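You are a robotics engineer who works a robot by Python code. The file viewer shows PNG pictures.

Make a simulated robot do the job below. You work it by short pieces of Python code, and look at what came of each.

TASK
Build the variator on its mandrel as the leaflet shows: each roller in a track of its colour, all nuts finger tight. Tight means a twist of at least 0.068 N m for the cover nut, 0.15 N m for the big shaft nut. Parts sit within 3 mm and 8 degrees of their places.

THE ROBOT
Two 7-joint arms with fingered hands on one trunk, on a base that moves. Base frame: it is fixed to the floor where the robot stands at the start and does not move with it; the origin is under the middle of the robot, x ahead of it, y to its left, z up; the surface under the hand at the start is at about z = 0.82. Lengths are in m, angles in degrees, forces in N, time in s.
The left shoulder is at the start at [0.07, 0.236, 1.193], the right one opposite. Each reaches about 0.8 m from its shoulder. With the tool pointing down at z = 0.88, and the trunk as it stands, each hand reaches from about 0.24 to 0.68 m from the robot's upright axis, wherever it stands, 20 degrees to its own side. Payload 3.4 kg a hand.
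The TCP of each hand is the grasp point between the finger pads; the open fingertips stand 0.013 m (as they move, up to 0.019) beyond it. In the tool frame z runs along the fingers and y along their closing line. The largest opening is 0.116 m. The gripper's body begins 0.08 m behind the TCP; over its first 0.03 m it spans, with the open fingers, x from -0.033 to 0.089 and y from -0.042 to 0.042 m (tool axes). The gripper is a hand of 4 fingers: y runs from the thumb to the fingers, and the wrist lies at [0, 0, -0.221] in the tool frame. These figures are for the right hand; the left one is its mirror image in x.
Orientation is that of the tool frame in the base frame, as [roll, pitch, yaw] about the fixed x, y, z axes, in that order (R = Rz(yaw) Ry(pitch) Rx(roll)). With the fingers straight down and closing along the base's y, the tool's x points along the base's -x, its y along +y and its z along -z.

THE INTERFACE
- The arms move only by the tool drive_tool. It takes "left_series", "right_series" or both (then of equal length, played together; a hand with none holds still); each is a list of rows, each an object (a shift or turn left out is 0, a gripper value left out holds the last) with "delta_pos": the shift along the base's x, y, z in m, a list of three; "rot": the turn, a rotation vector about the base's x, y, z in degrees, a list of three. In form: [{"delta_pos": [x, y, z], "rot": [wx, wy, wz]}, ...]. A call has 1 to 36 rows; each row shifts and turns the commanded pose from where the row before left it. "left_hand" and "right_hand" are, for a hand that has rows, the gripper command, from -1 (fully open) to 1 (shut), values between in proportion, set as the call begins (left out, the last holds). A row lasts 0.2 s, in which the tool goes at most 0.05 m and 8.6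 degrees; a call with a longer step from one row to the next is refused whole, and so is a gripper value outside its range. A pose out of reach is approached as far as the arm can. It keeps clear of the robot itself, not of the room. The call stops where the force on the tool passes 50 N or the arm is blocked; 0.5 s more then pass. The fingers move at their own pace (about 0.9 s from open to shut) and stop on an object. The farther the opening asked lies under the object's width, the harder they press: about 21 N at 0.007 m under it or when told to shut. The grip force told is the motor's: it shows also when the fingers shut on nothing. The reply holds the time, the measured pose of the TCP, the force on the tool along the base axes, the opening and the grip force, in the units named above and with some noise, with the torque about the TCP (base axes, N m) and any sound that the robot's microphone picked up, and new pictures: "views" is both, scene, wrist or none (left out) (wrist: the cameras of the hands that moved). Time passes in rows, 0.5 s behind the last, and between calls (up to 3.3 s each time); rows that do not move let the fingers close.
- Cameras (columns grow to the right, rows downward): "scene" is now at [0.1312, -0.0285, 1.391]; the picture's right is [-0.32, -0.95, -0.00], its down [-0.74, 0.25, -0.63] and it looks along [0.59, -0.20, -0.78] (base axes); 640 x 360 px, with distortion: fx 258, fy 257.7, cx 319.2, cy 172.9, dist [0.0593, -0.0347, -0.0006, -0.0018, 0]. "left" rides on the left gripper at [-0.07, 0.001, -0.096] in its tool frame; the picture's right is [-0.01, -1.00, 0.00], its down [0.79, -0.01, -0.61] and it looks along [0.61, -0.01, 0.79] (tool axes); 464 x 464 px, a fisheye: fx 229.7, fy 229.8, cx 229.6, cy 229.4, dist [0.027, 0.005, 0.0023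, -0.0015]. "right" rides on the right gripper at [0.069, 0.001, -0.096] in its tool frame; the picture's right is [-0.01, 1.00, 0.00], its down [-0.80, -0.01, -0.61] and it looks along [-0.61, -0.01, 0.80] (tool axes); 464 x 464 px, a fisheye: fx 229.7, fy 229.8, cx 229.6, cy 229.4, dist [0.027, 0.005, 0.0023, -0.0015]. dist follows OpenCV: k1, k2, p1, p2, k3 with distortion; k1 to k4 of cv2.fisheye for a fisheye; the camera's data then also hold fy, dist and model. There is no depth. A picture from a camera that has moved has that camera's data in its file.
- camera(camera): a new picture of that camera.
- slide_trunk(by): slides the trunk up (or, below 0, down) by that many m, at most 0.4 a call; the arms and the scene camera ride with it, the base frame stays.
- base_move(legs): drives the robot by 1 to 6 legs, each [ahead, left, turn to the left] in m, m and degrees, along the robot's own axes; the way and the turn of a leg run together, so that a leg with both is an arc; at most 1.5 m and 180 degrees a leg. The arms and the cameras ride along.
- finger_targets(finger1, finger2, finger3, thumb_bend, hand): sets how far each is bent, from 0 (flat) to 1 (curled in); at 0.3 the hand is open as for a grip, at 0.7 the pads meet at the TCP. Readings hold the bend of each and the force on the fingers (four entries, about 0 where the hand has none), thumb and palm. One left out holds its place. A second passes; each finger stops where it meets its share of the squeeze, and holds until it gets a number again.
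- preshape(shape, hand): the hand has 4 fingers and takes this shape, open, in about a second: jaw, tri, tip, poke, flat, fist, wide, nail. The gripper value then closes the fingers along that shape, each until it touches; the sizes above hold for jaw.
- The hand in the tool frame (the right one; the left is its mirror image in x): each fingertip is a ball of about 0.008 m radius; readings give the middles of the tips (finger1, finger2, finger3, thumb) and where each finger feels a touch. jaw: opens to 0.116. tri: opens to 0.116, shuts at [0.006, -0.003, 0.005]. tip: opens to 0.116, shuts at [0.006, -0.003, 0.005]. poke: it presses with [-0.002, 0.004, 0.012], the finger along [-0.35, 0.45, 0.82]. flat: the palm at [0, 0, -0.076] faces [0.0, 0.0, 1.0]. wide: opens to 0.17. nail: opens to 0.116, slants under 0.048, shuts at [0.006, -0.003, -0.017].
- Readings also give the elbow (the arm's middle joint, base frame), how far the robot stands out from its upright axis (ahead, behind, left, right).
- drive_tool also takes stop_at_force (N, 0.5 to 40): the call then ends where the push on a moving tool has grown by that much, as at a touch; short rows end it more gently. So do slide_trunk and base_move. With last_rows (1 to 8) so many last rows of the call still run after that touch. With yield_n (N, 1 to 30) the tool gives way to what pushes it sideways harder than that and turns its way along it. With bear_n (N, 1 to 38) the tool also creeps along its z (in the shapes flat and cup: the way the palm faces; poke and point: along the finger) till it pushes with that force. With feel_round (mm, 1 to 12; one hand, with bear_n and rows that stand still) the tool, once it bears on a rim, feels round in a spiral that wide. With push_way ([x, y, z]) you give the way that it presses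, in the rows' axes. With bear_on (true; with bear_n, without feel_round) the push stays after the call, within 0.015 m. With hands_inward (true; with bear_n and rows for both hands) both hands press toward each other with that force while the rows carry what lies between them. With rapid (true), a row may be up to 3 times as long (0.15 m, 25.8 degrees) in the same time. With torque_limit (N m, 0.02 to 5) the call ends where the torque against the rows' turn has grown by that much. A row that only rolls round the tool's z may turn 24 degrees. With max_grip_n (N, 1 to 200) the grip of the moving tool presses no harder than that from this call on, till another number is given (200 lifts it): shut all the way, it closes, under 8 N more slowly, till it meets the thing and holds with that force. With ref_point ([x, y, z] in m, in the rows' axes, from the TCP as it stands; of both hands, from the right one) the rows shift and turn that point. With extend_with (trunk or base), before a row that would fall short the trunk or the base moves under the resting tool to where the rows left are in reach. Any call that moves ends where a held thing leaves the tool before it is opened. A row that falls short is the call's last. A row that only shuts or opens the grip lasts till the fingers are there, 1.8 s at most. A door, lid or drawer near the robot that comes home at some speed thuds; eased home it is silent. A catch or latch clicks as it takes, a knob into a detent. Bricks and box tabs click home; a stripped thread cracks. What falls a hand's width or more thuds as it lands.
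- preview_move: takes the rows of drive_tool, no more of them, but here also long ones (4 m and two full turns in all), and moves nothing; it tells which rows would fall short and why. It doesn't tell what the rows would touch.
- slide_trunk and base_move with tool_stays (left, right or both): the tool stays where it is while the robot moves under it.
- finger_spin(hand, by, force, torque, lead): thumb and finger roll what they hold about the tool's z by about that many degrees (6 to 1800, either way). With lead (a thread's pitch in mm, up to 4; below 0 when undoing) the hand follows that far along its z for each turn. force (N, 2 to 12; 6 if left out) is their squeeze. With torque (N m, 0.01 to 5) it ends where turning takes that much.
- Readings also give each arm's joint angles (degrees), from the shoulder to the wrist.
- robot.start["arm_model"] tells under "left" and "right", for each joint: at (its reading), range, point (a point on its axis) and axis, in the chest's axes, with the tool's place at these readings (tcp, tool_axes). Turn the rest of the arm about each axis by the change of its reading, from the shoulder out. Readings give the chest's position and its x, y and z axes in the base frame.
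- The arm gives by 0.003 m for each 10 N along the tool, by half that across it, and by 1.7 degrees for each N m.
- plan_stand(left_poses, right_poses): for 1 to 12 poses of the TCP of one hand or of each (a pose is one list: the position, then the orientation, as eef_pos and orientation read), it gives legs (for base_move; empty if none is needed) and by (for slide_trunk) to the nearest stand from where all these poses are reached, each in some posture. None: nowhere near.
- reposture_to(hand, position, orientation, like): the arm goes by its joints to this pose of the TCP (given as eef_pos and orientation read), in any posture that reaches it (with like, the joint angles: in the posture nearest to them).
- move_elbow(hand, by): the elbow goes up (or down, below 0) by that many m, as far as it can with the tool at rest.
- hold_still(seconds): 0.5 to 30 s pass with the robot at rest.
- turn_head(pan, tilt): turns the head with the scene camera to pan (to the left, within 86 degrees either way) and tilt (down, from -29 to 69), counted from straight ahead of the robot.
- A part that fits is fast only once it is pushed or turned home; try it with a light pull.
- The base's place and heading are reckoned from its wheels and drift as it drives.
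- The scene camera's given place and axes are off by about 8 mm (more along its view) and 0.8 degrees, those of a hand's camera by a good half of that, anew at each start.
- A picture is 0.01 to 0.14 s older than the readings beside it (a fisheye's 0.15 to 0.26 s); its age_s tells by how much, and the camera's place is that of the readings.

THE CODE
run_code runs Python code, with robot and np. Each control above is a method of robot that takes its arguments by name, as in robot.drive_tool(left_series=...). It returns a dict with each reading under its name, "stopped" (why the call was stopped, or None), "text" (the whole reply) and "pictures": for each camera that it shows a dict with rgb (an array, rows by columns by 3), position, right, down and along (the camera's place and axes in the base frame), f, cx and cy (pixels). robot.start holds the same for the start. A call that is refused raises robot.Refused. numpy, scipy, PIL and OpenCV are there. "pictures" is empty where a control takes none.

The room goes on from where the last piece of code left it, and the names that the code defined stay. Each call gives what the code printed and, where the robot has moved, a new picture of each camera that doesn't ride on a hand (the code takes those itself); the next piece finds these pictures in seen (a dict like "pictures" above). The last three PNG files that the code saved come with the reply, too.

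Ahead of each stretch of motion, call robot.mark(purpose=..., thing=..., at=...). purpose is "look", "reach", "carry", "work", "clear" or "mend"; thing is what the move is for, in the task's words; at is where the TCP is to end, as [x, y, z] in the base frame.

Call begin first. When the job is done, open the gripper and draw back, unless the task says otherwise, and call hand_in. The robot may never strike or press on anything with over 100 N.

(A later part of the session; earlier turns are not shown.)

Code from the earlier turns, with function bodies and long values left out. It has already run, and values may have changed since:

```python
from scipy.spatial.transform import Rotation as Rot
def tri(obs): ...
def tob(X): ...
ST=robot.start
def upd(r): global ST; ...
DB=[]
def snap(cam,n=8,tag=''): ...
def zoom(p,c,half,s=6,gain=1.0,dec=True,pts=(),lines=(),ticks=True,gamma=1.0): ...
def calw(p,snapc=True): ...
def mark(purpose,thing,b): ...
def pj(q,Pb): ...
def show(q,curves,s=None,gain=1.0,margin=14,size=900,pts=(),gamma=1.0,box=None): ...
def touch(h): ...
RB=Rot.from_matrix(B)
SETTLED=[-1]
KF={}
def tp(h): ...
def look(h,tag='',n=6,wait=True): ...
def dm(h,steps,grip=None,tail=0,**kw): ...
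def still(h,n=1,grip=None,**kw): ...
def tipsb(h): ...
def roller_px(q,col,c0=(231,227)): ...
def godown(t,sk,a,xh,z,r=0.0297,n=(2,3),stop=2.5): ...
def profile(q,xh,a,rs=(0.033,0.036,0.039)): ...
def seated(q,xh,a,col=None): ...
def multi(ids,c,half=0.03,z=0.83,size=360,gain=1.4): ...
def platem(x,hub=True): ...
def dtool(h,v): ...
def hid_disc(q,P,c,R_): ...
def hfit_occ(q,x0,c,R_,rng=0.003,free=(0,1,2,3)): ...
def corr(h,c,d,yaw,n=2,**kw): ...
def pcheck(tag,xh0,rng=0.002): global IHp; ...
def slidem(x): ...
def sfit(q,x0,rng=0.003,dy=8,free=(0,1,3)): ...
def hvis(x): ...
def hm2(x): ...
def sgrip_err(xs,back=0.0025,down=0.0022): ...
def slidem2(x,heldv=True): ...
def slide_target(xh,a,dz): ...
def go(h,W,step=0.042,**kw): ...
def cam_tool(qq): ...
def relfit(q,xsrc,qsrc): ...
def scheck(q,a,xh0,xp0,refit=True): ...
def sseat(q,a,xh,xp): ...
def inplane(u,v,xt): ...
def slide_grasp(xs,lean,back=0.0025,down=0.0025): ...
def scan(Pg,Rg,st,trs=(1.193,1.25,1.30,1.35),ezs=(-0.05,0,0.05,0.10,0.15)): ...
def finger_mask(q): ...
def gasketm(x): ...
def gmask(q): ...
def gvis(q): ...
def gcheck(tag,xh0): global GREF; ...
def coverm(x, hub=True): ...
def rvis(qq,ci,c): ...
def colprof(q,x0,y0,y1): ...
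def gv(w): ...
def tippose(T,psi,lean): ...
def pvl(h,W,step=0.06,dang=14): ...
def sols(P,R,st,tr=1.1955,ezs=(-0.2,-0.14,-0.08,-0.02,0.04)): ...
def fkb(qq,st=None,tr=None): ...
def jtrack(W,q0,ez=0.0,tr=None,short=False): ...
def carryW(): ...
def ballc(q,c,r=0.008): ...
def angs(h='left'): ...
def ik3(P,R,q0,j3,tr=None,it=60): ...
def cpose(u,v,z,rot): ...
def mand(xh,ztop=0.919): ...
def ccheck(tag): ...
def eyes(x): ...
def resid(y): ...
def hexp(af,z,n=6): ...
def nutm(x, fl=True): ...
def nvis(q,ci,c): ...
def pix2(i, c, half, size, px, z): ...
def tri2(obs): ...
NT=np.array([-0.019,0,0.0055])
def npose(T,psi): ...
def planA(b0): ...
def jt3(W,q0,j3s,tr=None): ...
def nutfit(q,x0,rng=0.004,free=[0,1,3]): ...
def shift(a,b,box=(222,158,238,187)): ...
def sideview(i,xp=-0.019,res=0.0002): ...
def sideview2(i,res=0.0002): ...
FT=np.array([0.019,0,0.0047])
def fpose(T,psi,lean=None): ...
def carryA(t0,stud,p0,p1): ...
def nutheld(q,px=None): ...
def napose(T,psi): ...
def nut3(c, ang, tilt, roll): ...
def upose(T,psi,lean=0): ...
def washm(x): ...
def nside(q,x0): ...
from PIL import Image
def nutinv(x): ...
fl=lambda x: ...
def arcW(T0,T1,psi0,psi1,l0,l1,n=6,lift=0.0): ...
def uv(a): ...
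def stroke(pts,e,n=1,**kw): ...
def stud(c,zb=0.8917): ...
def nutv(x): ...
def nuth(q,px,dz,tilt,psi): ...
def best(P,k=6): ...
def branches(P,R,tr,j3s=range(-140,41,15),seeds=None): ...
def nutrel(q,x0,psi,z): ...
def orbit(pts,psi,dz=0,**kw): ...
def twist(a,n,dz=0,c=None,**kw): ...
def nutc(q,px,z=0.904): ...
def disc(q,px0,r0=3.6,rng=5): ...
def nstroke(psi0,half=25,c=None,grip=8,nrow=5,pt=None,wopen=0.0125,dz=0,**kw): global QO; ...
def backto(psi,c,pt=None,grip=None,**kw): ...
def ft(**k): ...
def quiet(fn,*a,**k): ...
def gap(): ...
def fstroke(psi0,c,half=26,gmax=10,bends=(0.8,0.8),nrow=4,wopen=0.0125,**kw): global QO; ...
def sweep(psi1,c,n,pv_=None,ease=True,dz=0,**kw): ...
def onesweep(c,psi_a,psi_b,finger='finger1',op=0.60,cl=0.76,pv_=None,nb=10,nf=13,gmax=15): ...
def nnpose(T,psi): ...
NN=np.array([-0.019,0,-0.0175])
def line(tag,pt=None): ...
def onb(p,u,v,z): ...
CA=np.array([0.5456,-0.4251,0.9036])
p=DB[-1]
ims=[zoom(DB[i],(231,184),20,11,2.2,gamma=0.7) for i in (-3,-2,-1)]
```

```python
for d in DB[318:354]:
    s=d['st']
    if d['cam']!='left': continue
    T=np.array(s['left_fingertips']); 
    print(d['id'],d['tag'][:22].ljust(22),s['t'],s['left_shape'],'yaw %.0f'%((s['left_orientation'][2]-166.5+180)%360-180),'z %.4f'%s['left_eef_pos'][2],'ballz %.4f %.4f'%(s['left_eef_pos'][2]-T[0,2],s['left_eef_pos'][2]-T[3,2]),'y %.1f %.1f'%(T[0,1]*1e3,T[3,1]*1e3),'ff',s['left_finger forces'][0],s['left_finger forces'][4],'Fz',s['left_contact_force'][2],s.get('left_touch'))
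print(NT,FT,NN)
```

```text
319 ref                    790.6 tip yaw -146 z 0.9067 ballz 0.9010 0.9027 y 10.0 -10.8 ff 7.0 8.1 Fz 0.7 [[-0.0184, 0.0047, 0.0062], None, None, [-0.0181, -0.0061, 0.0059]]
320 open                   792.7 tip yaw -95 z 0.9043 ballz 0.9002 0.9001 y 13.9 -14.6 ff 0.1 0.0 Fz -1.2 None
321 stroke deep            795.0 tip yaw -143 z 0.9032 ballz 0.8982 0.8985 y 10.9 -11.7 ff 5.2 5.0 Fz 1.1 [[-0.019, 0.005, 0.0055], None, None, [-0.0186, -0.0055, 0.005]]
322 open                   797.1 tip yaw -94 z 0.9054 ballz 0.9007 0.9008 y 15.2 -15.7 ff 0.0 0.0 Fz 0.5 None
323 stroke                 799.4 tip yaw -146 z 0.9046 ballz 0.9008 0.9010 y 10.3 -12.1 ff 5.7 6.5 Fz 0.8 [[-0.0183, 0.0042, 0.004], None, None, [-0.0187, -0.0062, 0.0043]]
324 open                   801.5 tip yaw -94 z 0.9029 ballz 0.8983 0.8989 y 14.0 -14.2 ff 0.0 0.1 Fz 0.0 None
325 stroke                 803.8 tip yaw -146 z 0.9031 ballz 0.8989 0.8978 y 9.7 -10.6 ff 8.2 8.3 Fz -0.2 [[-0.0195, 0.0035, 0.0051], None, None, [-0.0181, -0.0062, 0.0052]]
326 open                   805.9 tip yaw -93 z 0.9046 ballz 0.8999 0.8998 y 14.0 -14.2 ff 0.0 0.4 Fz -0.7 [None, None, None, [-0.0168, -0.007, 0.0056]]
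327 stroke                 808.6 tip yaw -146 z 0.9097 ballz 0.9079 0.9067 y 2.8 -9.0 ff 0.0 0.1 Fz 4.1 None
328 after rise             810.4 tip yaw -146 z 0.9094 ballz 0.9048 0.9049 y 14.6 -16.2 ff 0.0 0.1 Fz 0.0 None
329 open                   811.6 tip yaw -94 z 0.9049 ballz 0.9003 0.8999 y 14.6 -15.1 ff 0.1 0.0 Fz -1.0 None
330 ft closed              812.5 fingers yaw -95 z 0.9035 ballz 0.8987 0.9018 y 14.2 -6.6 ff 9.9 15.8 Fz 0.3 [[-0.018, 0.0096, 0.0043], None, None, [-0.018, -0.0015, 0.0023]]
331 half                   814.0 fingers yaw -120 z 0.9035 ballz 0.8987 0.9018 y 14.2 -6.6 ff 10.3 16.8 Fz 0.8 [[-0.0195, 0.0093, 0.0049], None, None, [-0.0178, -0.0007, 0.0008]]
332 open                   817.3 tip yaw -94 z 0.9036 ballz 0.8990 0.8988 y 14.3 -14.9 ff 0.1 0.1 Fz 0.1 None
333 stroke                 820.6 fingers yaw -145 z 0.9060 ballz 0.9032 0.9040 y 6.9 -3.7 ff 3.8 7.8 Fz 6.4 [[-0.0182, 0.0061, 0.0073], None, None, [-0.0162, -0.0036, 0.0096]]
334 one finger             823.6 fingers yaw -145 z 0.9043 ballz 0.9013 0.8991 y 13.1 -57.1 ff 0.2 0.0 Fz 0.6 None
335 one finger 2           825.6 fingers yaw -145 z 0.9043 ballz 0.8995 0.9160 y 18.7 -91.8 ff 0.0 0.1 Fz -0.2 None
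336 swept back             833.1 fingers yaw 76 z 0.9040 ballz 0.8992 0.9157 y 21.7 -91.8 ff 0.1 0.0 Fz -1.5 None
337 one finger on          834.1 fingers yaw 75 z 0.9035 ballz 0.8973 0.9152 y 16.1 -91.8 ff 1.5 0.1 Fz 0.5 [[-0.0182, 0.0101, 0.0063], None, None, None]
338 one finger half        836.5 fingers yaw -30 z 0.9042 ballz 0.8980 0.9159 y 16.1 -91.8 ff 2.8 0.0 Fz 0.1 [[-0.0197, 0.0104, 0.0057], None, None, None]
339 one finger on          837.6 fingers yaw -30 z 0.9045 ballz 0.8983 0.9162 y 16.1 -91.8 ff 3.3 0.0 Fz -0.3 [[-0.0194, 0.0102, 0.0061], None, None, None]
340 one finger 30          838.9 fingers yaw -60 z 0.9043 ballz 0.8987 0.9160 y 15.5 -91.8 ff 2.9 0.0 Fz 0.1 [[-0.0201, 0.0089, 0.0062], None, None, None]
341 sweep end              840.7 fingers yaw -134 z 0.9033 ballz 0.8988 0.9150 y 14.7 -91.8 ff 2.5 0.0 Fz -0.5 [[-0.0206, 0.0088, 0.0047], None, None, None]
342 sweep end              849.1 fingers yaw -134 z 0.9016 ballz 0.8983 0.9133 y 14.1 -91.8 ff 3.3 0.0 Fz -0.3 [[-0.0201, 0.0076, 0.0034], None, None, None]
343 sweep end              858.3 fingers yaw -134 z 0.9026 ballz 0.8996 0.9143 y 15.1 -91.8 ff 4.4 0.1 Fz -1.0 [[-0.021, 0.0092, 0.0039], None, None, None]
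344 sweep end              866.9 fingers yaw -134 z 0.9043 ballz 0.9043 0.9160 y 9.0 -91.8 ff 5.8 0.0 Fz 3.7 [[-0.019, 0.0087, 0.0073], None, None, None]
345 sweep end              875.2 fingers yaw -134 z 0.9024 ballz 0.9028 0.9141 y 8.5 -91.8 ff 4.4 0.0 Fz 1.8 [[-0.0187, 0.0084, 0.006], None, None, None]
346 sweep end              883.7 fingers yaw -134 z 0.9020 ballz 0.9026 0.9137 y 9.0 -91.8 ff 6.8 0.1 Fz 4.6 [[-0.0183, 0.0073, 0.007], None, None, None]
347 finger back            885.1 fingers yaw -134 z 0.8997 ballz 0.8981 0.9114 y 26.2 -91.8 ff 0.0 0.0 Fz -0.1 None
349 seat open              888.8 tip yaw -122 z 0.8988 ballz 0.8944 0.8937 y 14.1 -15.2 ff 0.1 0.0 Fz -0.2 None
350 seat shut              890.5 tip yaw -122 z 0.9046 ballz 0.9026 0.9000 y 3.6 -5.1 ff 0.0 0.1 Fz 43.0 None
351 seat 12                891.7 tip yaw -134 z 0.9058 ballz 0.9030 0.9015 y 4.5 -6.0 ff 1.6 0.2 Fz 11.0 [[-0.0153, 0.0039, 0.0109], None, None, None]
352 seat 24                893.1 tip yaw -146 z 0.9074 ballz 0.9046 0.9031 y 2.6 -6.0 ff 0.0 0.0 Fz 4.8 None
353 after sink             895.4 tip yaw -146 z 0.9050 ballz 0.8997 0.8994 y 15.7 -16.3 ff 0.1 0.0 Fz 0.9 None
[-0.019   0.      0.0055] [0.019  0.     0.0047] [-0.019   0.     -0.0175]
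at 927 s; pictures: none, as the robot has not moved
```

```python
mark('reach','cover nut',[0.553,-0.408,0.903])
quiet(dm,'left',[([0,0,0.017],0,2)],gv(0.02),max_grip_n=200); line('up')
upd(robot.preshape(shape='tip',hand='left')); KF.clear()
print(ST['left_fingertips'],ST['left_eef_pos'])
b,R=tp('left'); print(b+(RB*R).apply(NT))
quiet(backto,-107,[0.5456,-0.4251,0.912],NT,grip=gv(0.014))
quiet(still,'left',2)
p=look('left','tip over A',6); line('over',NT)
Image.fromarray(zoom(p,(231,215),50,8,1.5)).save('/tmp/a.png'); b,R=tp('left'); print(b+(RB*R).apply(NT), tipsb('left'))
```

```text
up t 927.8 yaw -117 raw z 0.9015 ff 0.0 0.1 g 0.0 y 17.8 -18.1 z -17.9 -17.5 F [0.5 0.1 0.3] Mz@nut 0.013 
[[-0.0189, 0.0642, 0.0047], [0.0189, 0.0636, 0.0042], [0.0194, -0.0641, 0.0053], [-0.0178, -0.0622, 0.007]] [0.4389, -0.523, 0.9014]
[ 0.5473 -0.4248  0.8967]
over t 932.5 yaw -107 raw z 0.9163 ff 0.0 0.1 g 0.0 y 14.5 -14.1 z 4.3 4.2 F [-0.1  0.2 -0.7] Mz@nut 0.004 
[ 0.5449 -0.4247  0.9117] [[ 0.5588 -0.4288  0.9129]
 [ 0.5702 -0.3931  0.9117]
 [ 0.5421 -0.3838  0.9111]
 [ 0.5316 -0.4197  0.9131]]
at 933 s; pictures: scene, a.png
```

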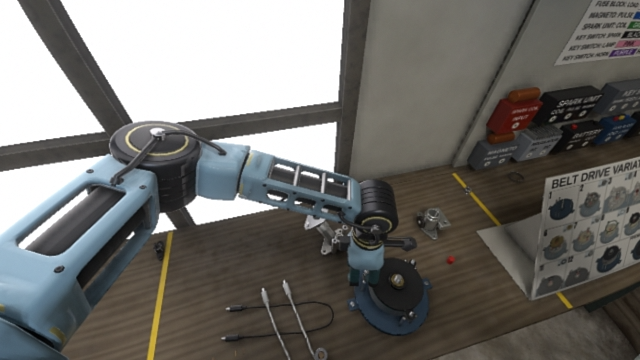

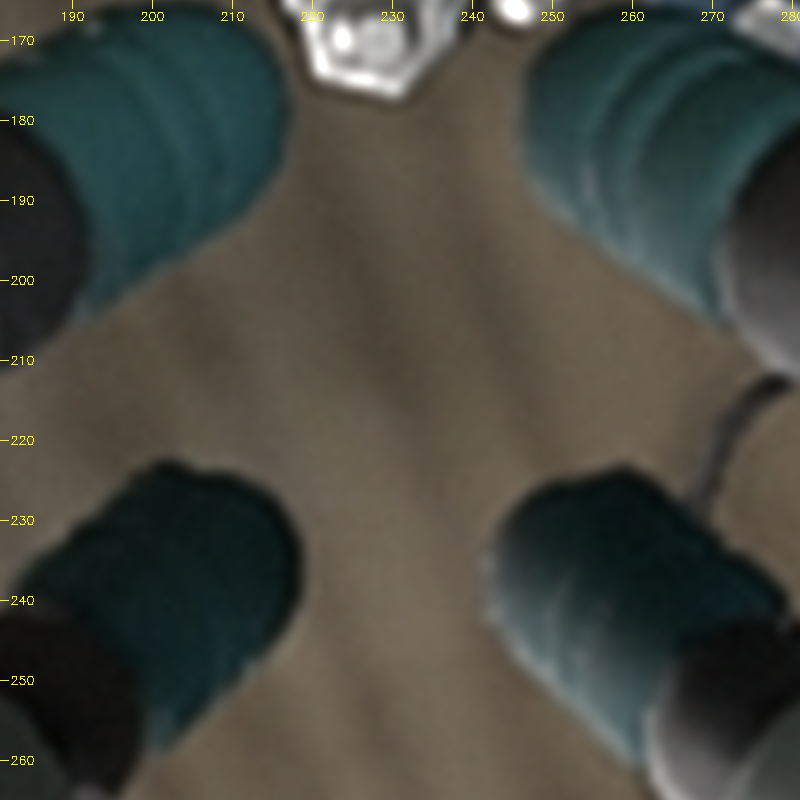

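```python
x=nutfit(p,np.r_[onb(p,228,167,0.8975),-87+90,0,0],0.002)
print(x)
Image.fromarray(show(p,nutm(x[0] if isinstance(x,tuple) else x,False),gain=1.3,margin=22)).save('/tmp/a.png')
tb=tipsb('left'); print((tb[0]+tb[3])/2)
# ball centres in the picture
print(pj(p,tb))
```

```text
fit [0.5466, -0.4255, 0.8975, 2.2468, 0.0, 0.0] n 54 med px 0.32 sd [0.16, 0.13, 3.93]
[ 0.5466 -0.4255  0.8975  2.2468  0.      0.    ]
[ 0.5452 -0.4243  0.913 ]
[[203.151  179.2392]
 [205.9514 235.8125]
 [254.9821 236.453 ]
 [259.5181 181.3554]]
at 933 s; pictures: a.png
```

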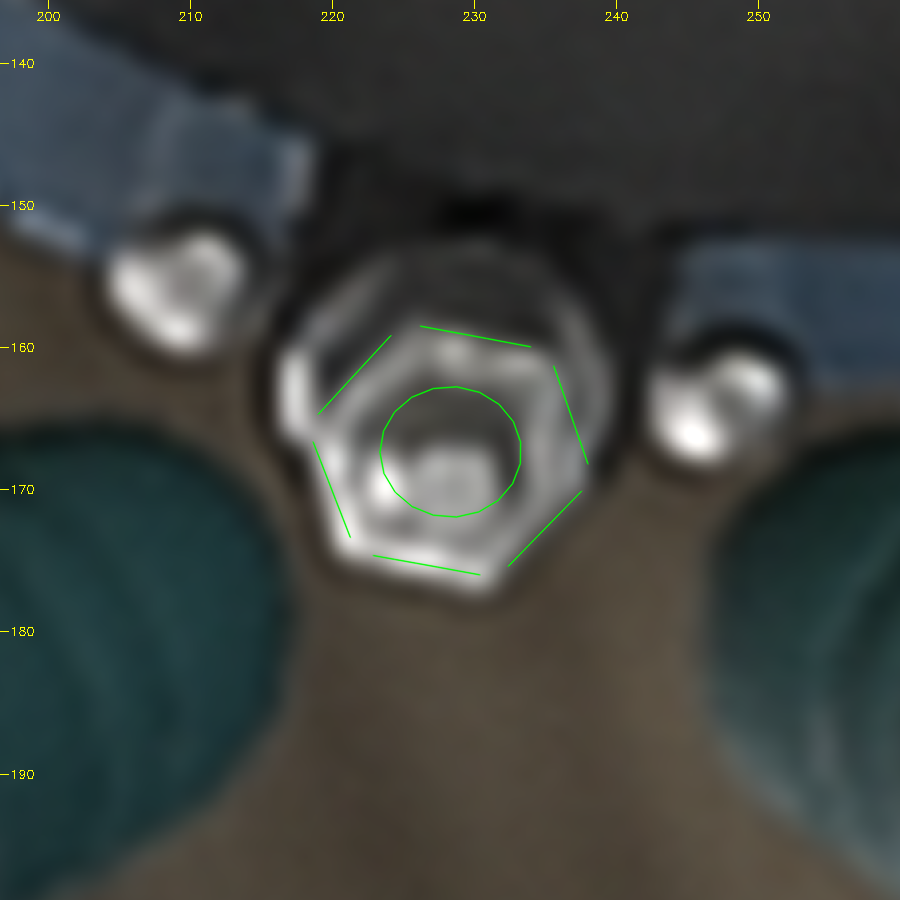

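```python
quiet(dm,'left',[([0.0012,-0.001,-0.0145],0,3)],tail=2); line('down',NT); SETTLED[0]=ST['t']
p=look('left','tip at A',6,wait=False); tb=tipsb('left'); print(tb[[0,3]],(tb[0]+tb[3])/2); touch('left')
x=nutfit(p,x,0.001)
Image.fromarray(show(p,nutm(x,False),gain=1.3,margin=30,pts=[tb[0],tb[3]])).save('/tmp/a.png')
```

```text
down t 933.6 yaw -107 raw z 0.9019 ff 0.1 0.0 g 0.1 y 14.5 -14.1 z 4.3 4.2 F [-0.   0.1  0.3] Mz@nut -0.009 
[[ 0.5599 -0.4301  0.8984]
 [ 0.5328 -0.421   0.8986]] [ 0.5463 -0.4256  0.8985]
touch None meanF [-0.01 -0.07 -0.48]
fit [0.5464, -0.4256, 0.8975, -1.3337, 0.0, 0.0] n 51 med px 0.50 sd [0.14, 0.17, 3.88]
at 934 s; pictures: scene, a.png
```

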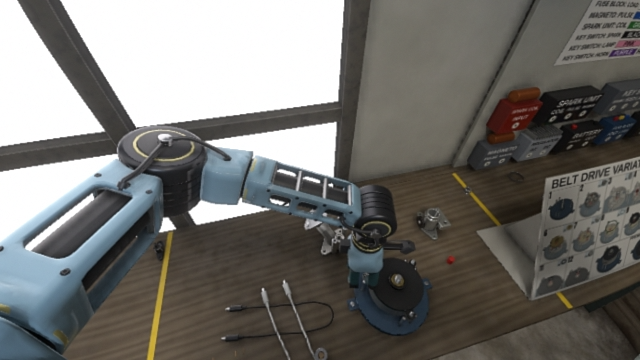

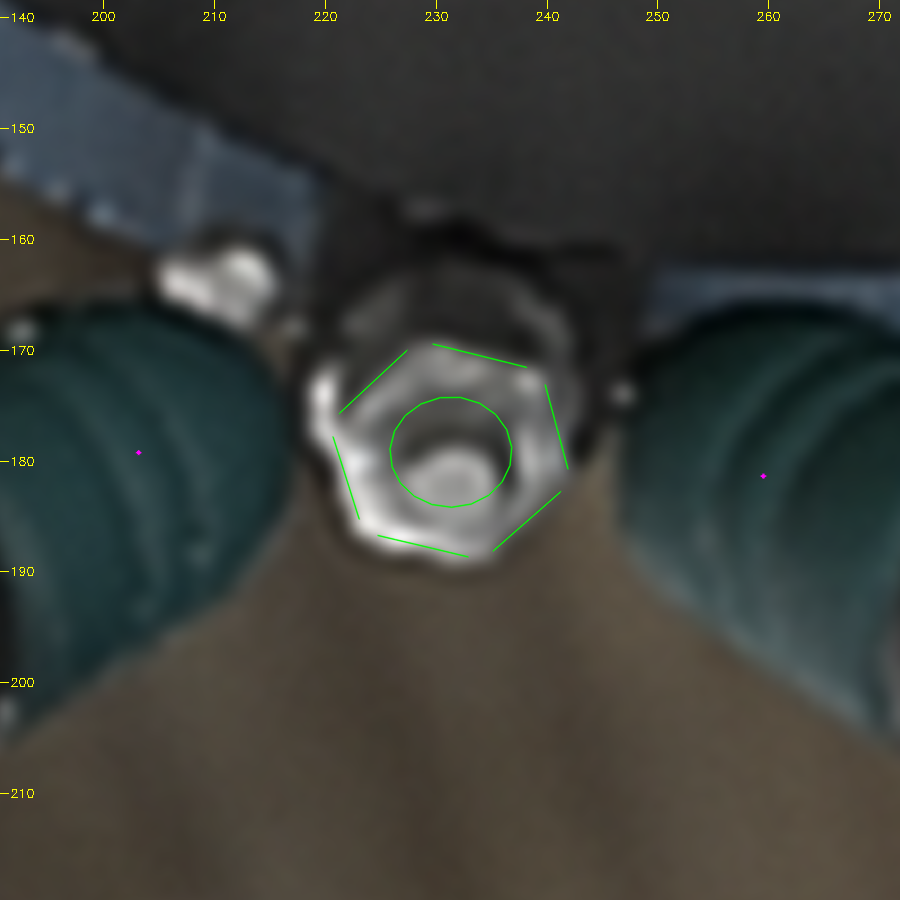

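```python
mark('work','cover nut',[0.557,-0.41,0.901])
quiet(dm,'left',[([0,0,-0.001],0,1)],gv(0.004),tail=2); line('shut',NT); SETTLED[0]=ST['t']; touch('left'); print(ST['left_width'])
p=look('left','tip at A',6,wait=False); tb=tipsb('left'); print(tb[[0,3]],(tb[0]+tb[3])/2)
Image.fromarray(show(p,nutm(x,False),gain=1.3,margin=30,pts=[tb[0],tb[3]])).save('/tmp/a.png')
```

```text
shut t 934.9 yaw -107 raw z 0.9045 ff 0.0 0.2 g 5.3 y 5.7 -7.6 z 1.8 3.0 F [-1.1  1.   4. ] Mz@nut 0.005 
touch None meanF [-0.35  1.99  6.65]
0.0044
[[ 0.55   -0.427   0.9041]
 [ 0.5371 -0.4235  0.9029]] [ 0.5435 -0.4253  0.9035]
at 935 s; pictures: scene, a.png
```

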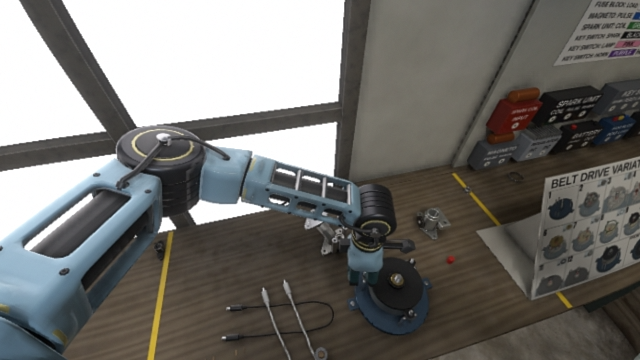

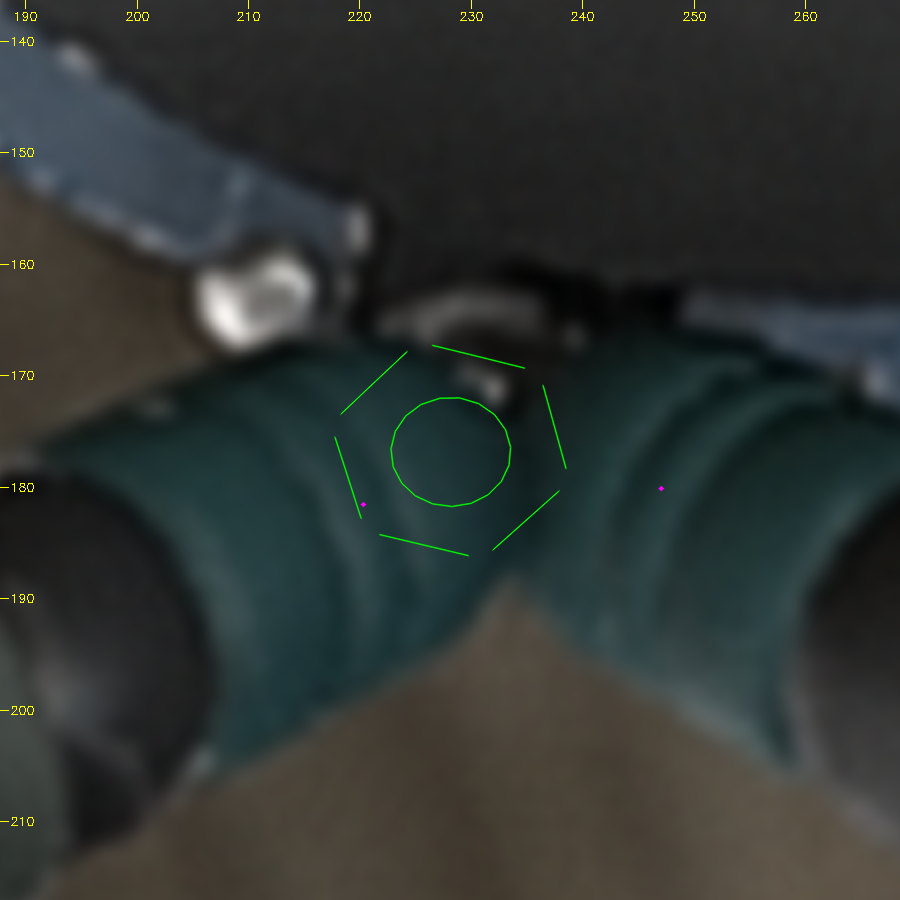

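```python
ids=[349,353,354,355,360,364,365]
print([(i,DB[i]['tag']) for i in range(360,len(DB))])
ims=[]
for i in ids:
    q=calw(DB[i]); c=pj(q,[0.5462,-0.4254,0.899])[0]
    ims.append(zoom(q,np.round(c),20,9,1.4))
ims.append(ims[-1]*0)
Image.fromarray(np.vstack([np.hstack(ims[:4]),np.hstack(ims[4:])])).save('/tmp/a.png')
```

```text
[(360, 'nutA'), (361, 'nutA shut'), (362, 'nutA turn'), (363, 'nutA turn'), (364, 'tip over A'), (365, 'tip at A'), (366, 'tip at A')]
at 935 s; pictures: a.png
```

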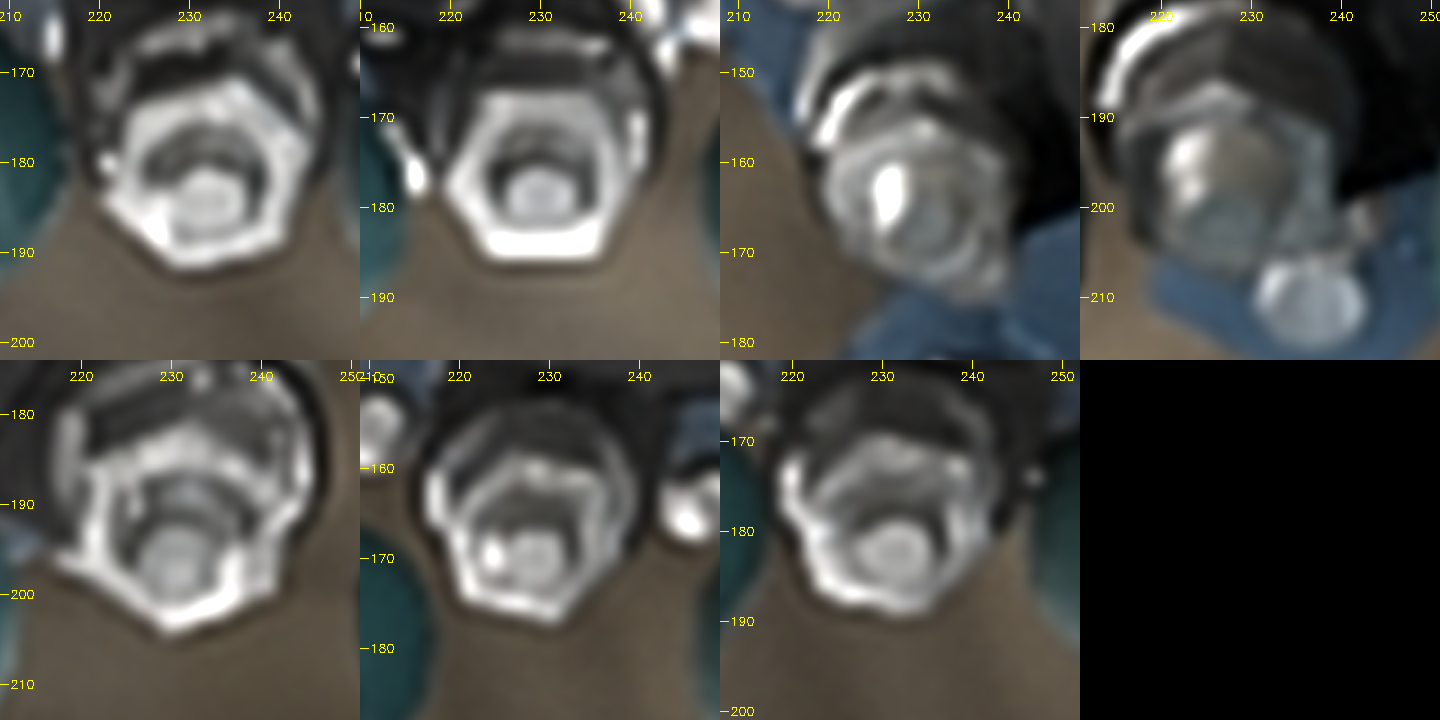

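```python
st_={349:(232.2,184.2),353:(230.1,178.7),354:(230.0,167.0),355:(226.8,202.0),360:(230.2,196.6),364:(228.6,170.0),365:(231.3,182.3)}
nt_={349:(232.0,181.2),353:(229.8,176.2),354:(230.2,164.6),355:(226.7,197.3),360:(231.2,193.2),364:(228.3,167.4),365:(231.4,179.5)}
for nm,D in (('stud',st_),('nut',nt_)):
    X,res=tri([(calw(DB[i]),*D[i]) for i in D]); print(nm,tob(X),np.round(res,1).tolist())
# the same with the raw poses of the readings
for i in st_:
    s=DB[i]['st']; q=calw(DB[i]); print(i,s['left_eef_pos'],np.round(tob(q['position']),4))
```

```text
stud [ 0.5458 -0.4253  0.9023] [[-2.8, 0.2], [0.9, 0.8], [-1.4, -2.2], [4.5, -0.5], [1.2, 0.1], [1.1, 0.6], [1.3, 1.2]]
nut [ 0.5459 -0.4252  0.8987] [[-2.7, 0.1], [1.2, 0.6], [-1.8, -2.3], [4.3, -0.0], [0.3, -0.2], [1.3, 0.9], [1.0, 1.1]]
349 [0.4383, -0.5227, 0.8988] [ 0.5197 -0.4669  1.0006]
353 [0.4427, -0.5316, 0.905] [ 0.5054 -0.4525  1.0075]
354 [0.4162, -0.5176, 0.9169] [ 0.5715 -0.4643  1.017 ]
355 [0.419, -0.5197, 0.8829] [ 0.5734 -0.4657  0.9859]
360 [0.4447, -0.5413, 0.8857] [ 0.4987 -0.4293  0.9888]
364 [0.4326, -0.5204, 0.9163] [ 0.532  -0.4714  1.0193]
365 [0.4343, -0.5231, 0.9019] [ 0.5332 -0.4728  1.0047]
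at 935 s; pictures: none, as the robot has not moved
```

```python
tb=tipsb('left'); m=(tb[0]+tb[3])/2; d=np.r_[np.array([0.5462,-0.4254])-m[:2],0]; print(d)
quiet(dm,'left',[(d,0,2)],tail=3,bear_n=15); line('press',NT); touch('left'); tb=tipsb('left'); print(tb[[0,3]])
p=snap('left',4,'press on A'); ims=[zoom(p,(231,175),24,10,2.0,gamma=0.8)]
Image.fromarray(np.hstack(ims)).save('/tmp/a.png')
```

```text
[ 0.0027 -0.0001  0.    ]
press t 936.6 yaw -107 raw z 0.9035 ff 0.1 0.2 g 4.9 y 5.8 -7.6 z 3.1 2.8 F [ 1.2  4.6 17.4] Mz@nut 0.035 
touch [None, None, None, [-0.0169, -0.0049, 0.0064]] meanF [-2.04  4.33 14.56]
[[ 0.5539 -0.4272  0.9017]
 [ 0.5411 -0.423   0.9021]]
at 937 s; pictures: scene, a.png
```

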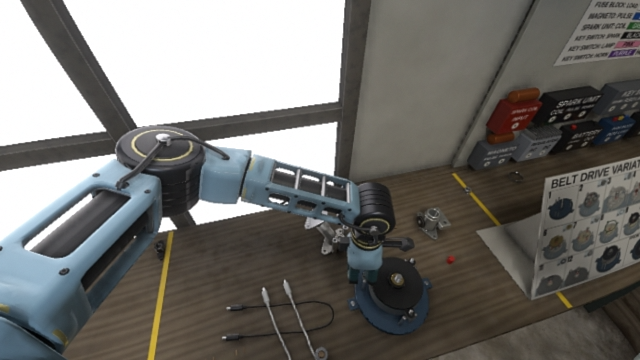

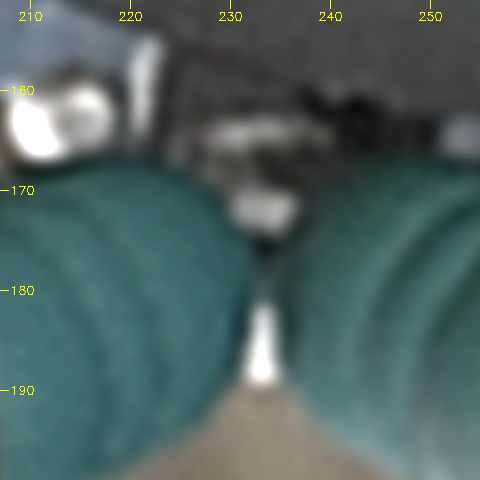

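```python
quiet(sweep,-30,None,4,NT,ease=False,by=True,bear_n=15); line('turn',NT); touch('left'); tb=tipsb('left'); print(tb[[0,3]],ST['left_moment'])
p=snap('left',4,'press turn A'); ims.append(zoom(p,(231,175),24,10,2.0,gamma=0.8))
Image.fromarray(np.hstack(ims)).save('/tmp/a.png')
```

```text
turn t 937.3 yaw -107 raw z 0.9047 ff 0.1 0.2 g 0.1 y 11.0 -12.6 z 5.4 4.4 F [-0.9  1.5  2. ] Mz@nut 0.026 stopped in row 2 (left hand): the held thing left the tool; the commanded pose is now the measured one
touch None meanF None
[[ 0.5597 -0.4294  0.9001]
 [ 0.537  -0.4228  0.9013]] [0.0, -0.14, 0.0]
at 938 s; pictures: scene, a.png
```

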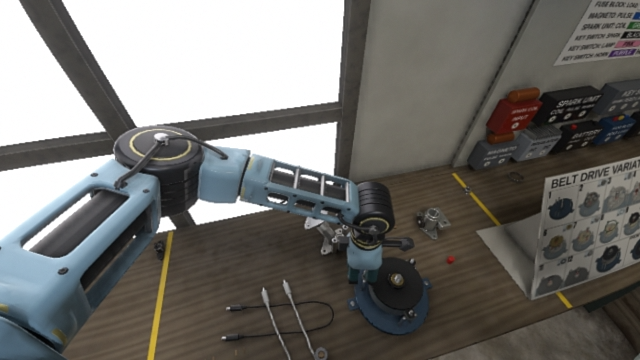

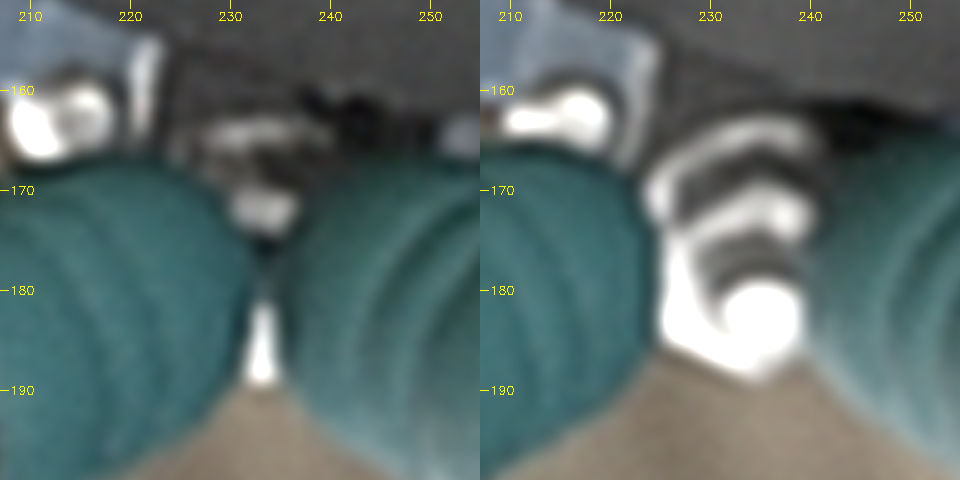

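```python
print(ST['left_width'])
quiet(dm,'left',[([-0.0012,0.0004,0],0,1)],1.0,tail=3,max_grip_n=5,bear_n=16); line('press',NT); touch('left'); tb=tipsb('left'); print(tb[[0,3]])
p=snap('left',4,'press on A'); ims=[zoom(p,(231,175),24,10,2.0,gamma=0.8)]
quiet(sweep,-30,None,4,NT,ease=False,by=True,bear_n=16); line('turn',NT); touch('left'); tb=tipsb('left'); print(tb[[0,3]],ST['left_moment'])
p=snap('left',4,'press turn A'); ims.append(zoom(p,(231,175),24,10,2.0,gamma=0.8))
Image.fromarray(np.hstack(ims)).save('/tmp/a.png')
```

```text
0.0045
press t 938.9 yaw -107 raw z 0.9058 ff 0.1 0.0 g 5.2 y 6.0 -8.3 z 3.7 5.7 F [ 1.9  1.1 17.1] Mz@nut -0.018 
touch None meanF [ 1.58  2.71 15.36]
[[ 0.5545 -0.4304  0.9033]
 [ 0.5414 -0.4245  0.9014]]
turn t 940.4 yaw -137 raw z 0.9060 ff 0.0 0.0 g 4.8 y 8.4 -7.3 z 4.7 4.9 F [-3.5 -0.7 15.8] Mz@nut 0.047 
touch None meanF None
[[ 0.5531 -0.4332  0.902 ]
 [ 0.5412 -0.4228  0.9019]] [-0.07, 0.34, 0.01]
at 940 s; pictures: scene, a.png
```

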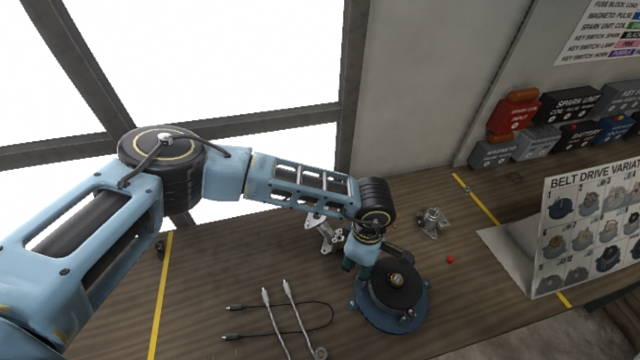

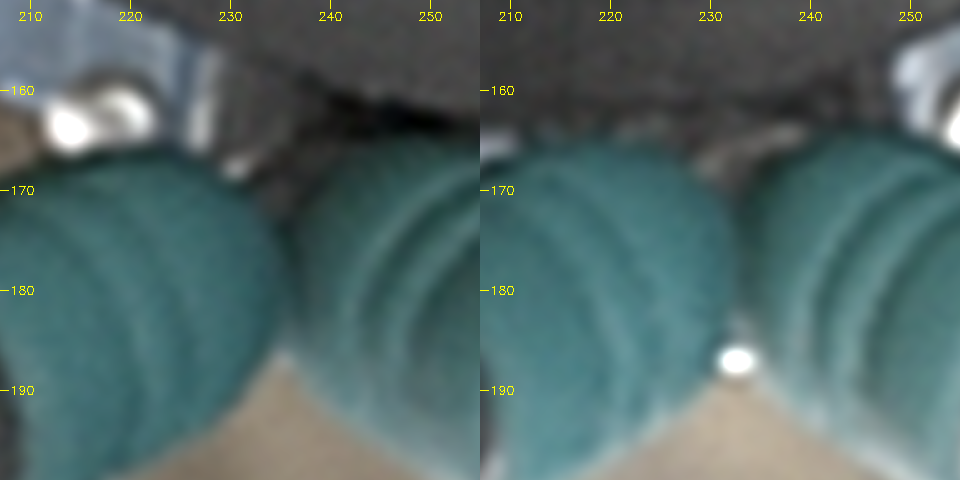

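```python
quiet(dm,'left',[([0,0,0.005],0,2)],gv(0.014),tail=2,max_grip_n=200); line('open',NT); SETTLED[0]=ST['t']
p=look('left','A open',6,wait=False); tb=tipsb('left'); print(tb[[0,3]],(tb[0]+tb[3])/2)
x=nutfit(p,np.r_[0.5462,-0.4254,0.8985,-30,0,0],0.003)
Image.fromarray(show(p,nutm(x,False),gain=1.3,margin=30,pts=[tb[0],tb[3]])).save('/tmp/a.png')
```

```text
open t 941.7 yaw -137 raw z 0.9041 ff 0.1 0.0 g 0.1 y 15.0 -15.7 z 4.9 5.4 F [-1.  -0.3  0.3] Mz@nut 0.049 
[[ 0.5578 -0.4375  0.9007]
 [ 0.5367 -0.4152  0.9003]] [ 0.5472 -0.4264  0.9005]
fit [0.5453, -0.4259, 0.8985, -31.1263, 0.0, 0.0] n 51 med px 0.39 sd [0.16, 0.14, 3.84]
at 942 s; pictures: scene, a.png
```

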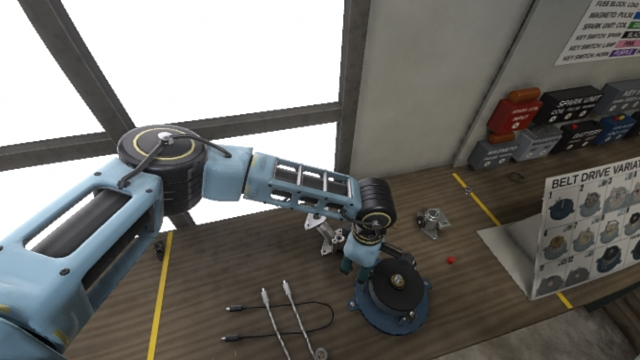

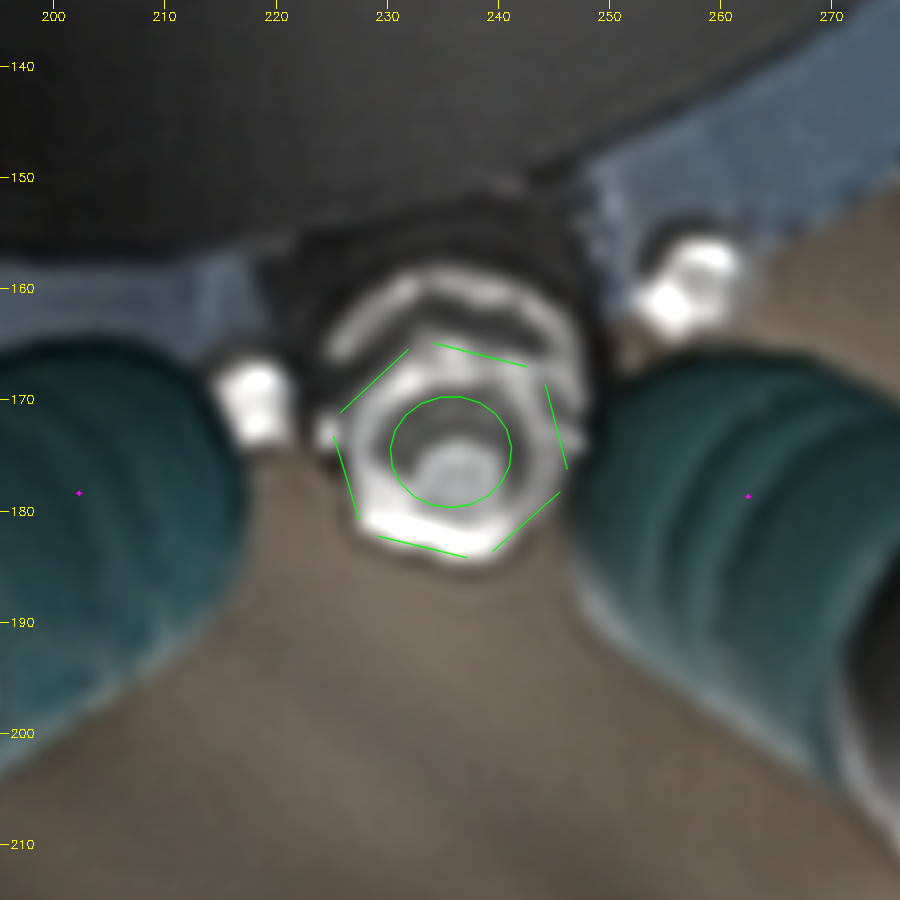

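```python
def torq(n=5):
    v=[]
    for k in range(n):
        upd(robot.hold_still(seconds=0.5)); b,R=tp('left'); Fb=tob(ST['left_mean force']); M=tob(ST['left_moment']); arm=np.r_[CA[:2]-b[:2],0]; v.append(M[2]-np.cross(arm,Fb)[2])
    SETTLED[0]=ST['t']; print('   Mz',np.round(v,3),'mean %.3f'%np.mean(v),'F',np.round(Fb,1)); return np.mean(v)
CA=np.array([0.5458,-0.4256,0.8972])
quiet(backto,-113,CA,NT); quiet(still,'left',1); line('at',NT); tb=tipsb('left'); print(tb[[0,3]],(tb[0]+tb[3])/2)
p=look('left','A open',6); x=nutfit(p,x,0.002); tb=tipsb('left'); print((tb[0]+tb[3])/2)
Image.fromarray(show(p,nutm(x,False),gain=1.3,margin=30,pts=[tb[0],tb[3]])).save('/tmp/a.png')
```

```text
at t 943.0 yaw -113 raw z 0.9016 ff 0.0 0.0 g 0.0 y 15.0 -15.7 z 4.9 5.4 F [ 1.  -0.9 -0.3] Mz@nut -0.004 
[[ 0.5596 -0.4315  0.8977]
 [ 0.5313 -0.4196  0.8974]] [ 0.5454 -0.4255  0.8976]
fit [0.5459, -0.4252, 0.8985, -31.7031, 0.0, 0.0] n 51 med px 0.44 sd [0.12, 0.13, 3.65]
[ 0.5457 -0.4257  0.8977]
at 944 s; pictures: scene, a.png
```

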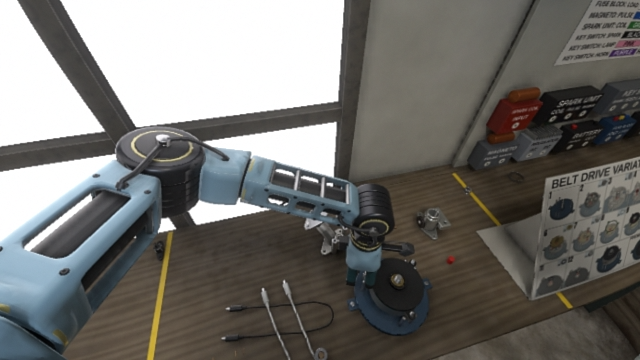

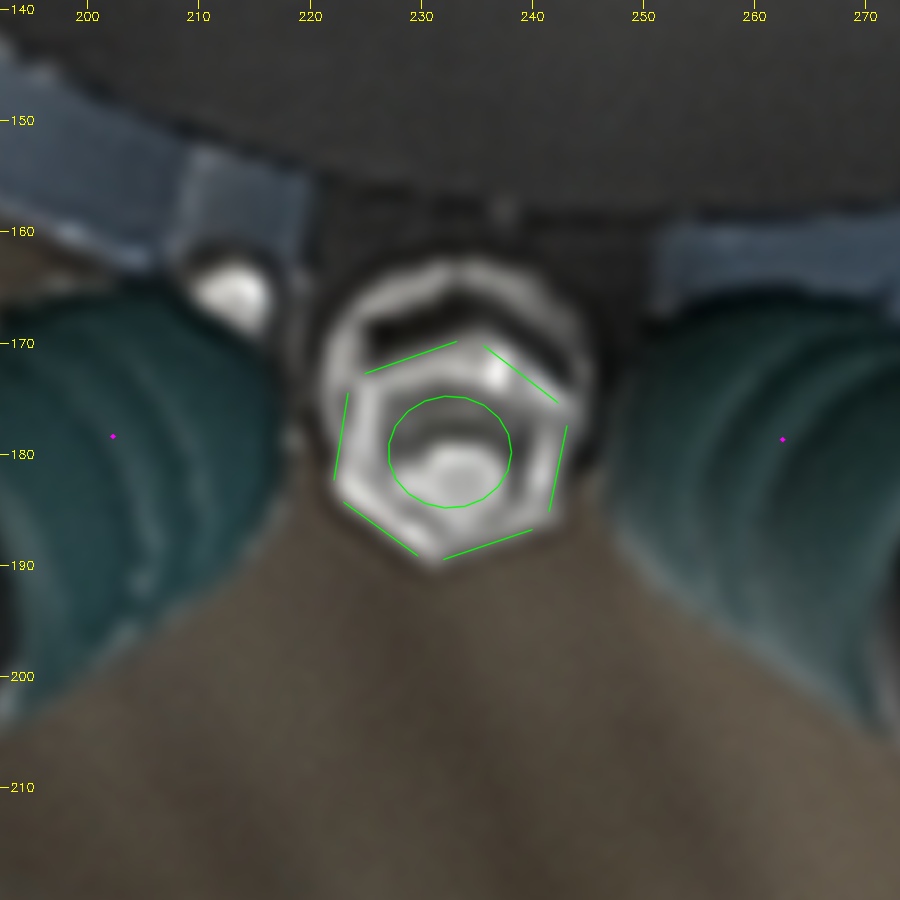

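```python
quiet(dm,'left',[([0.0002,0.0004,-0.0015],0,1)],1.0,tail=2,max_grip_n=4); line('shut',NT); touch('left'); tb=tipsb('left'); print(tb[[0,3]])
p=snap('left',4,'pinch A'); ims=[zoom(p,(232,177),24,10,1.6,gamma=0.8)]
Image.fromarray(np.hstack(ims)).save('/tmp/a.png')
```

```text
shut t 944.8 yaw -113 raw z 0.9055 ff 0.4 0.0 g 3.5 y 8.2 -8.1 z 5.5 3.1 F [ 2.2  3.9 15. ] Mz@nut 0.011 
touch [[-0.0169, 0.0019, 0.0097], None, None, None] meanF [ 0.95  2.89 10.76]
[[ 0.5541 -0.4278  0.8958]
 [ 0.5391 -0.4215  0.8983]]
at 945 s; pictures: scene, a.png
```

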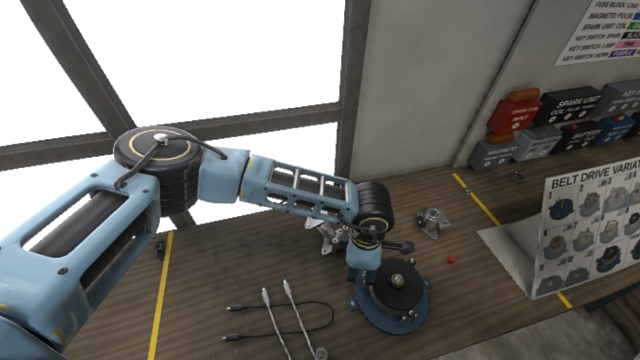

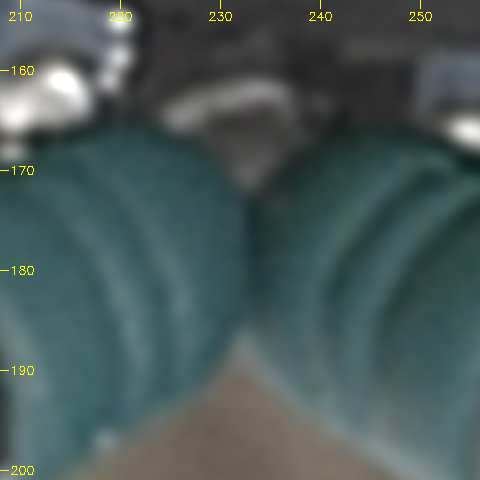

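```python
def wrench(n=5):
    Fs=[];Ms=[]
    for k in range(n):
        upd(robot.hold_still(seconds=0.5)); R=Rot.from_euler('xyz',ST['left_orientation'],degrees=True)
        Fs.append(R.inv().apply(ST['left_mean force'])); Ms.append(R.inv().apply(ST['left_moment']))
        print('  ',ST['left_eef_pos'],np.round(Fs[-1],1),np.round(Ms[-1],3),ST['left_finger forces'],ST.get('left_touch'))
    SETTLED[0]=ST['t']; return np.mean(Fs,0),np.mean(Ms,0)
F,M=wrench(4); rz_=0.011
print('F',F,'M',M,'cop x %.4f y %.4f'%((rz_*F[0]-M[1])/F[2],(M[0]+rz_*F[1])/F[2]),ST['left_fingertips'])
KF.clear(); p=look('left','pinch A',8,wait=False); tb=tipsb('left'); print(tb)
Image.fromarray(show(p,nutm(x,True),gain=1.6,margin=60,pts=list(tb))).save('/tmp/a.png')
```

```text
[0.4366, -0.5226, 0.9054] [  3.    0.3 -14.5] [ 0.054 -0.249 -0.02 ] [0.4, 0.1, 0.0, 0.1, 0.1, 0.0] [[-0.0165, 0.002, 0.0092], None, None, None]
   [0.4364, -0.5241, 0.9061] [  1.7  -0.3 -14.6] [ 0.049 -0.257  0.02 ] [0.1, 0.1, 0.0, 0.0, 0.0, 0.0] None
   [0.4363, -0.5243, 0.9061] [  0.7  -0.  -14.2] [ 0.02  -0.262  0.001] [0.0, 0.1, 0.1, 0.0, 0.0, 0.1] None
   [0.4362, -0.5245, 0.906] [ -0.    0.3 -13.7] [ 0.037 -0.238 -0.02 ] [0.0, 0.0, 0.1, 0.0, 0.2, 0.1] None
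F [  1.3332   0.0576 -14.2279] M [ 0.0397 -0.2514 -0.0049] cop x -0.0187 y -0.0028 [[-0.0182, 0.0082, 0.0055], [0.0187, 0.0083, 0.0055], [0.0193, -0.0074, 0.0059], [-0.0174, -0.007, 0.0035]]
[[ 0.5538 -0.4293  0.9007]
 [ 0.5683 -0.3954  0.8997]
 [ 0.5541 -0.3887  0.8994]
 [ 0.5401 -0.4226  0.9027]]
at 947 s; pictures: scene, a.png
```

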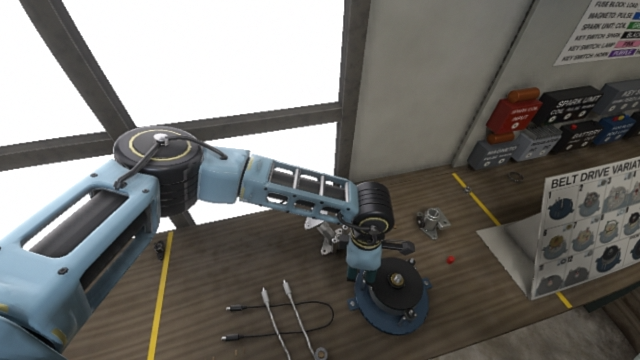

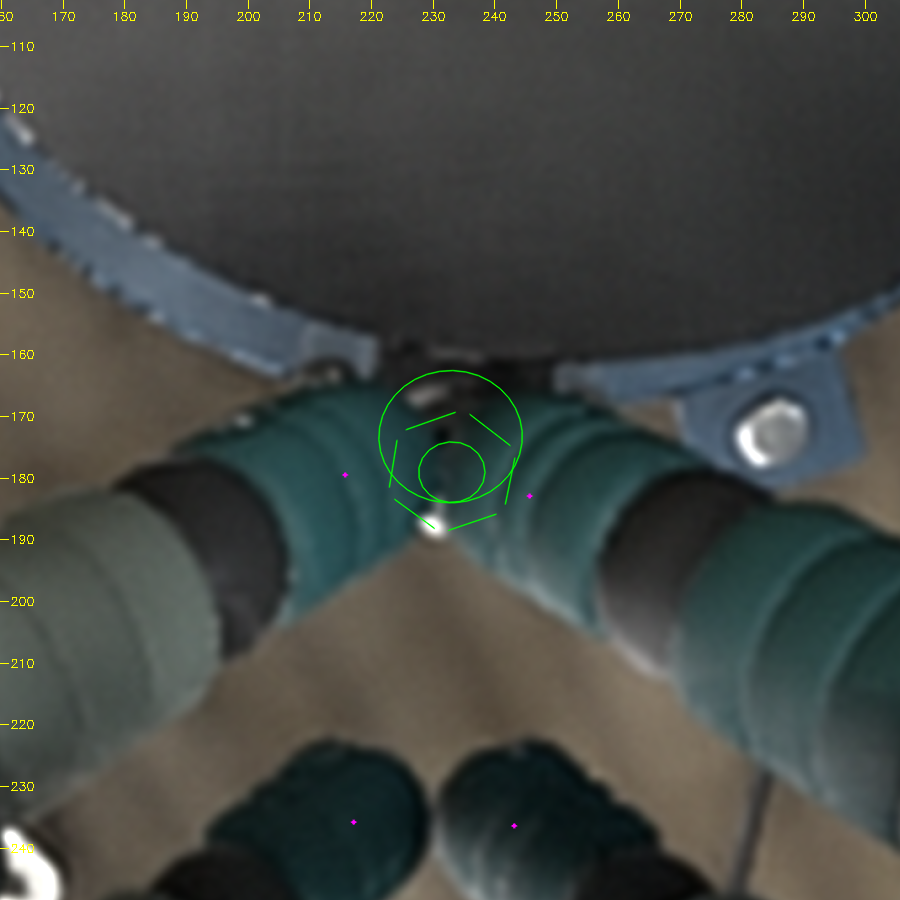

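```python
CA=np.array([0.5459,-0.4253,0.902])
quiet(dm,'left',[([-0.0005,0.0012,0],0,1)],tail=1,bear_n=22); line('press',NT); tb=tipsb('left'); print(tb[[0,3]])
quiet(sweep,-28,None,2,NT,ease=False,by=True,rapid=True); line('turn',NT); tb=tipsb('left'); print(tb[[0,3]])
p=snap('left',4,'wedge A'); ims=[zoom(p,(232,177),24,10,1.6,gamma=0.8)]
torq(4)
p=snap('left',4,'wedge A'); ims.append(zoom(p,(232,177),24,10,1.6,gamma=0.8))
Image.fromarray(np.hstack(ims)).save('/tmp/a.png')
```

```text
press t 947.5 yaw -113 raw z 0.9051 ff 0.1 0.1 g 3.8 y 8.2 -7.0 z 5.5 3.5 F [ 0.9 -1.2 19.3] Mz@nut 0.044 
[[ 0.5543 -0.4287  0.9002]
 [ 0.5407 -0.4219  0.9022]]
turn t 948.5 yaw -141 raw z 0.9045 ff 0.0 0.0 g 3.9 y 8.2 -7.0 z 5.5 3.5 F [-0.6 -0.9 15.9] Mz@nut 0.024 
[[ 0.5522 -0.4321  0.9002]
 [ 0.5433 -0.4197  0.9022]]
   Mz [-0.013  0.022  0.016  0.024] mean 0.012 F [-1.7  1.  16.2]
at 950 s; pictures: scene, a.png
```

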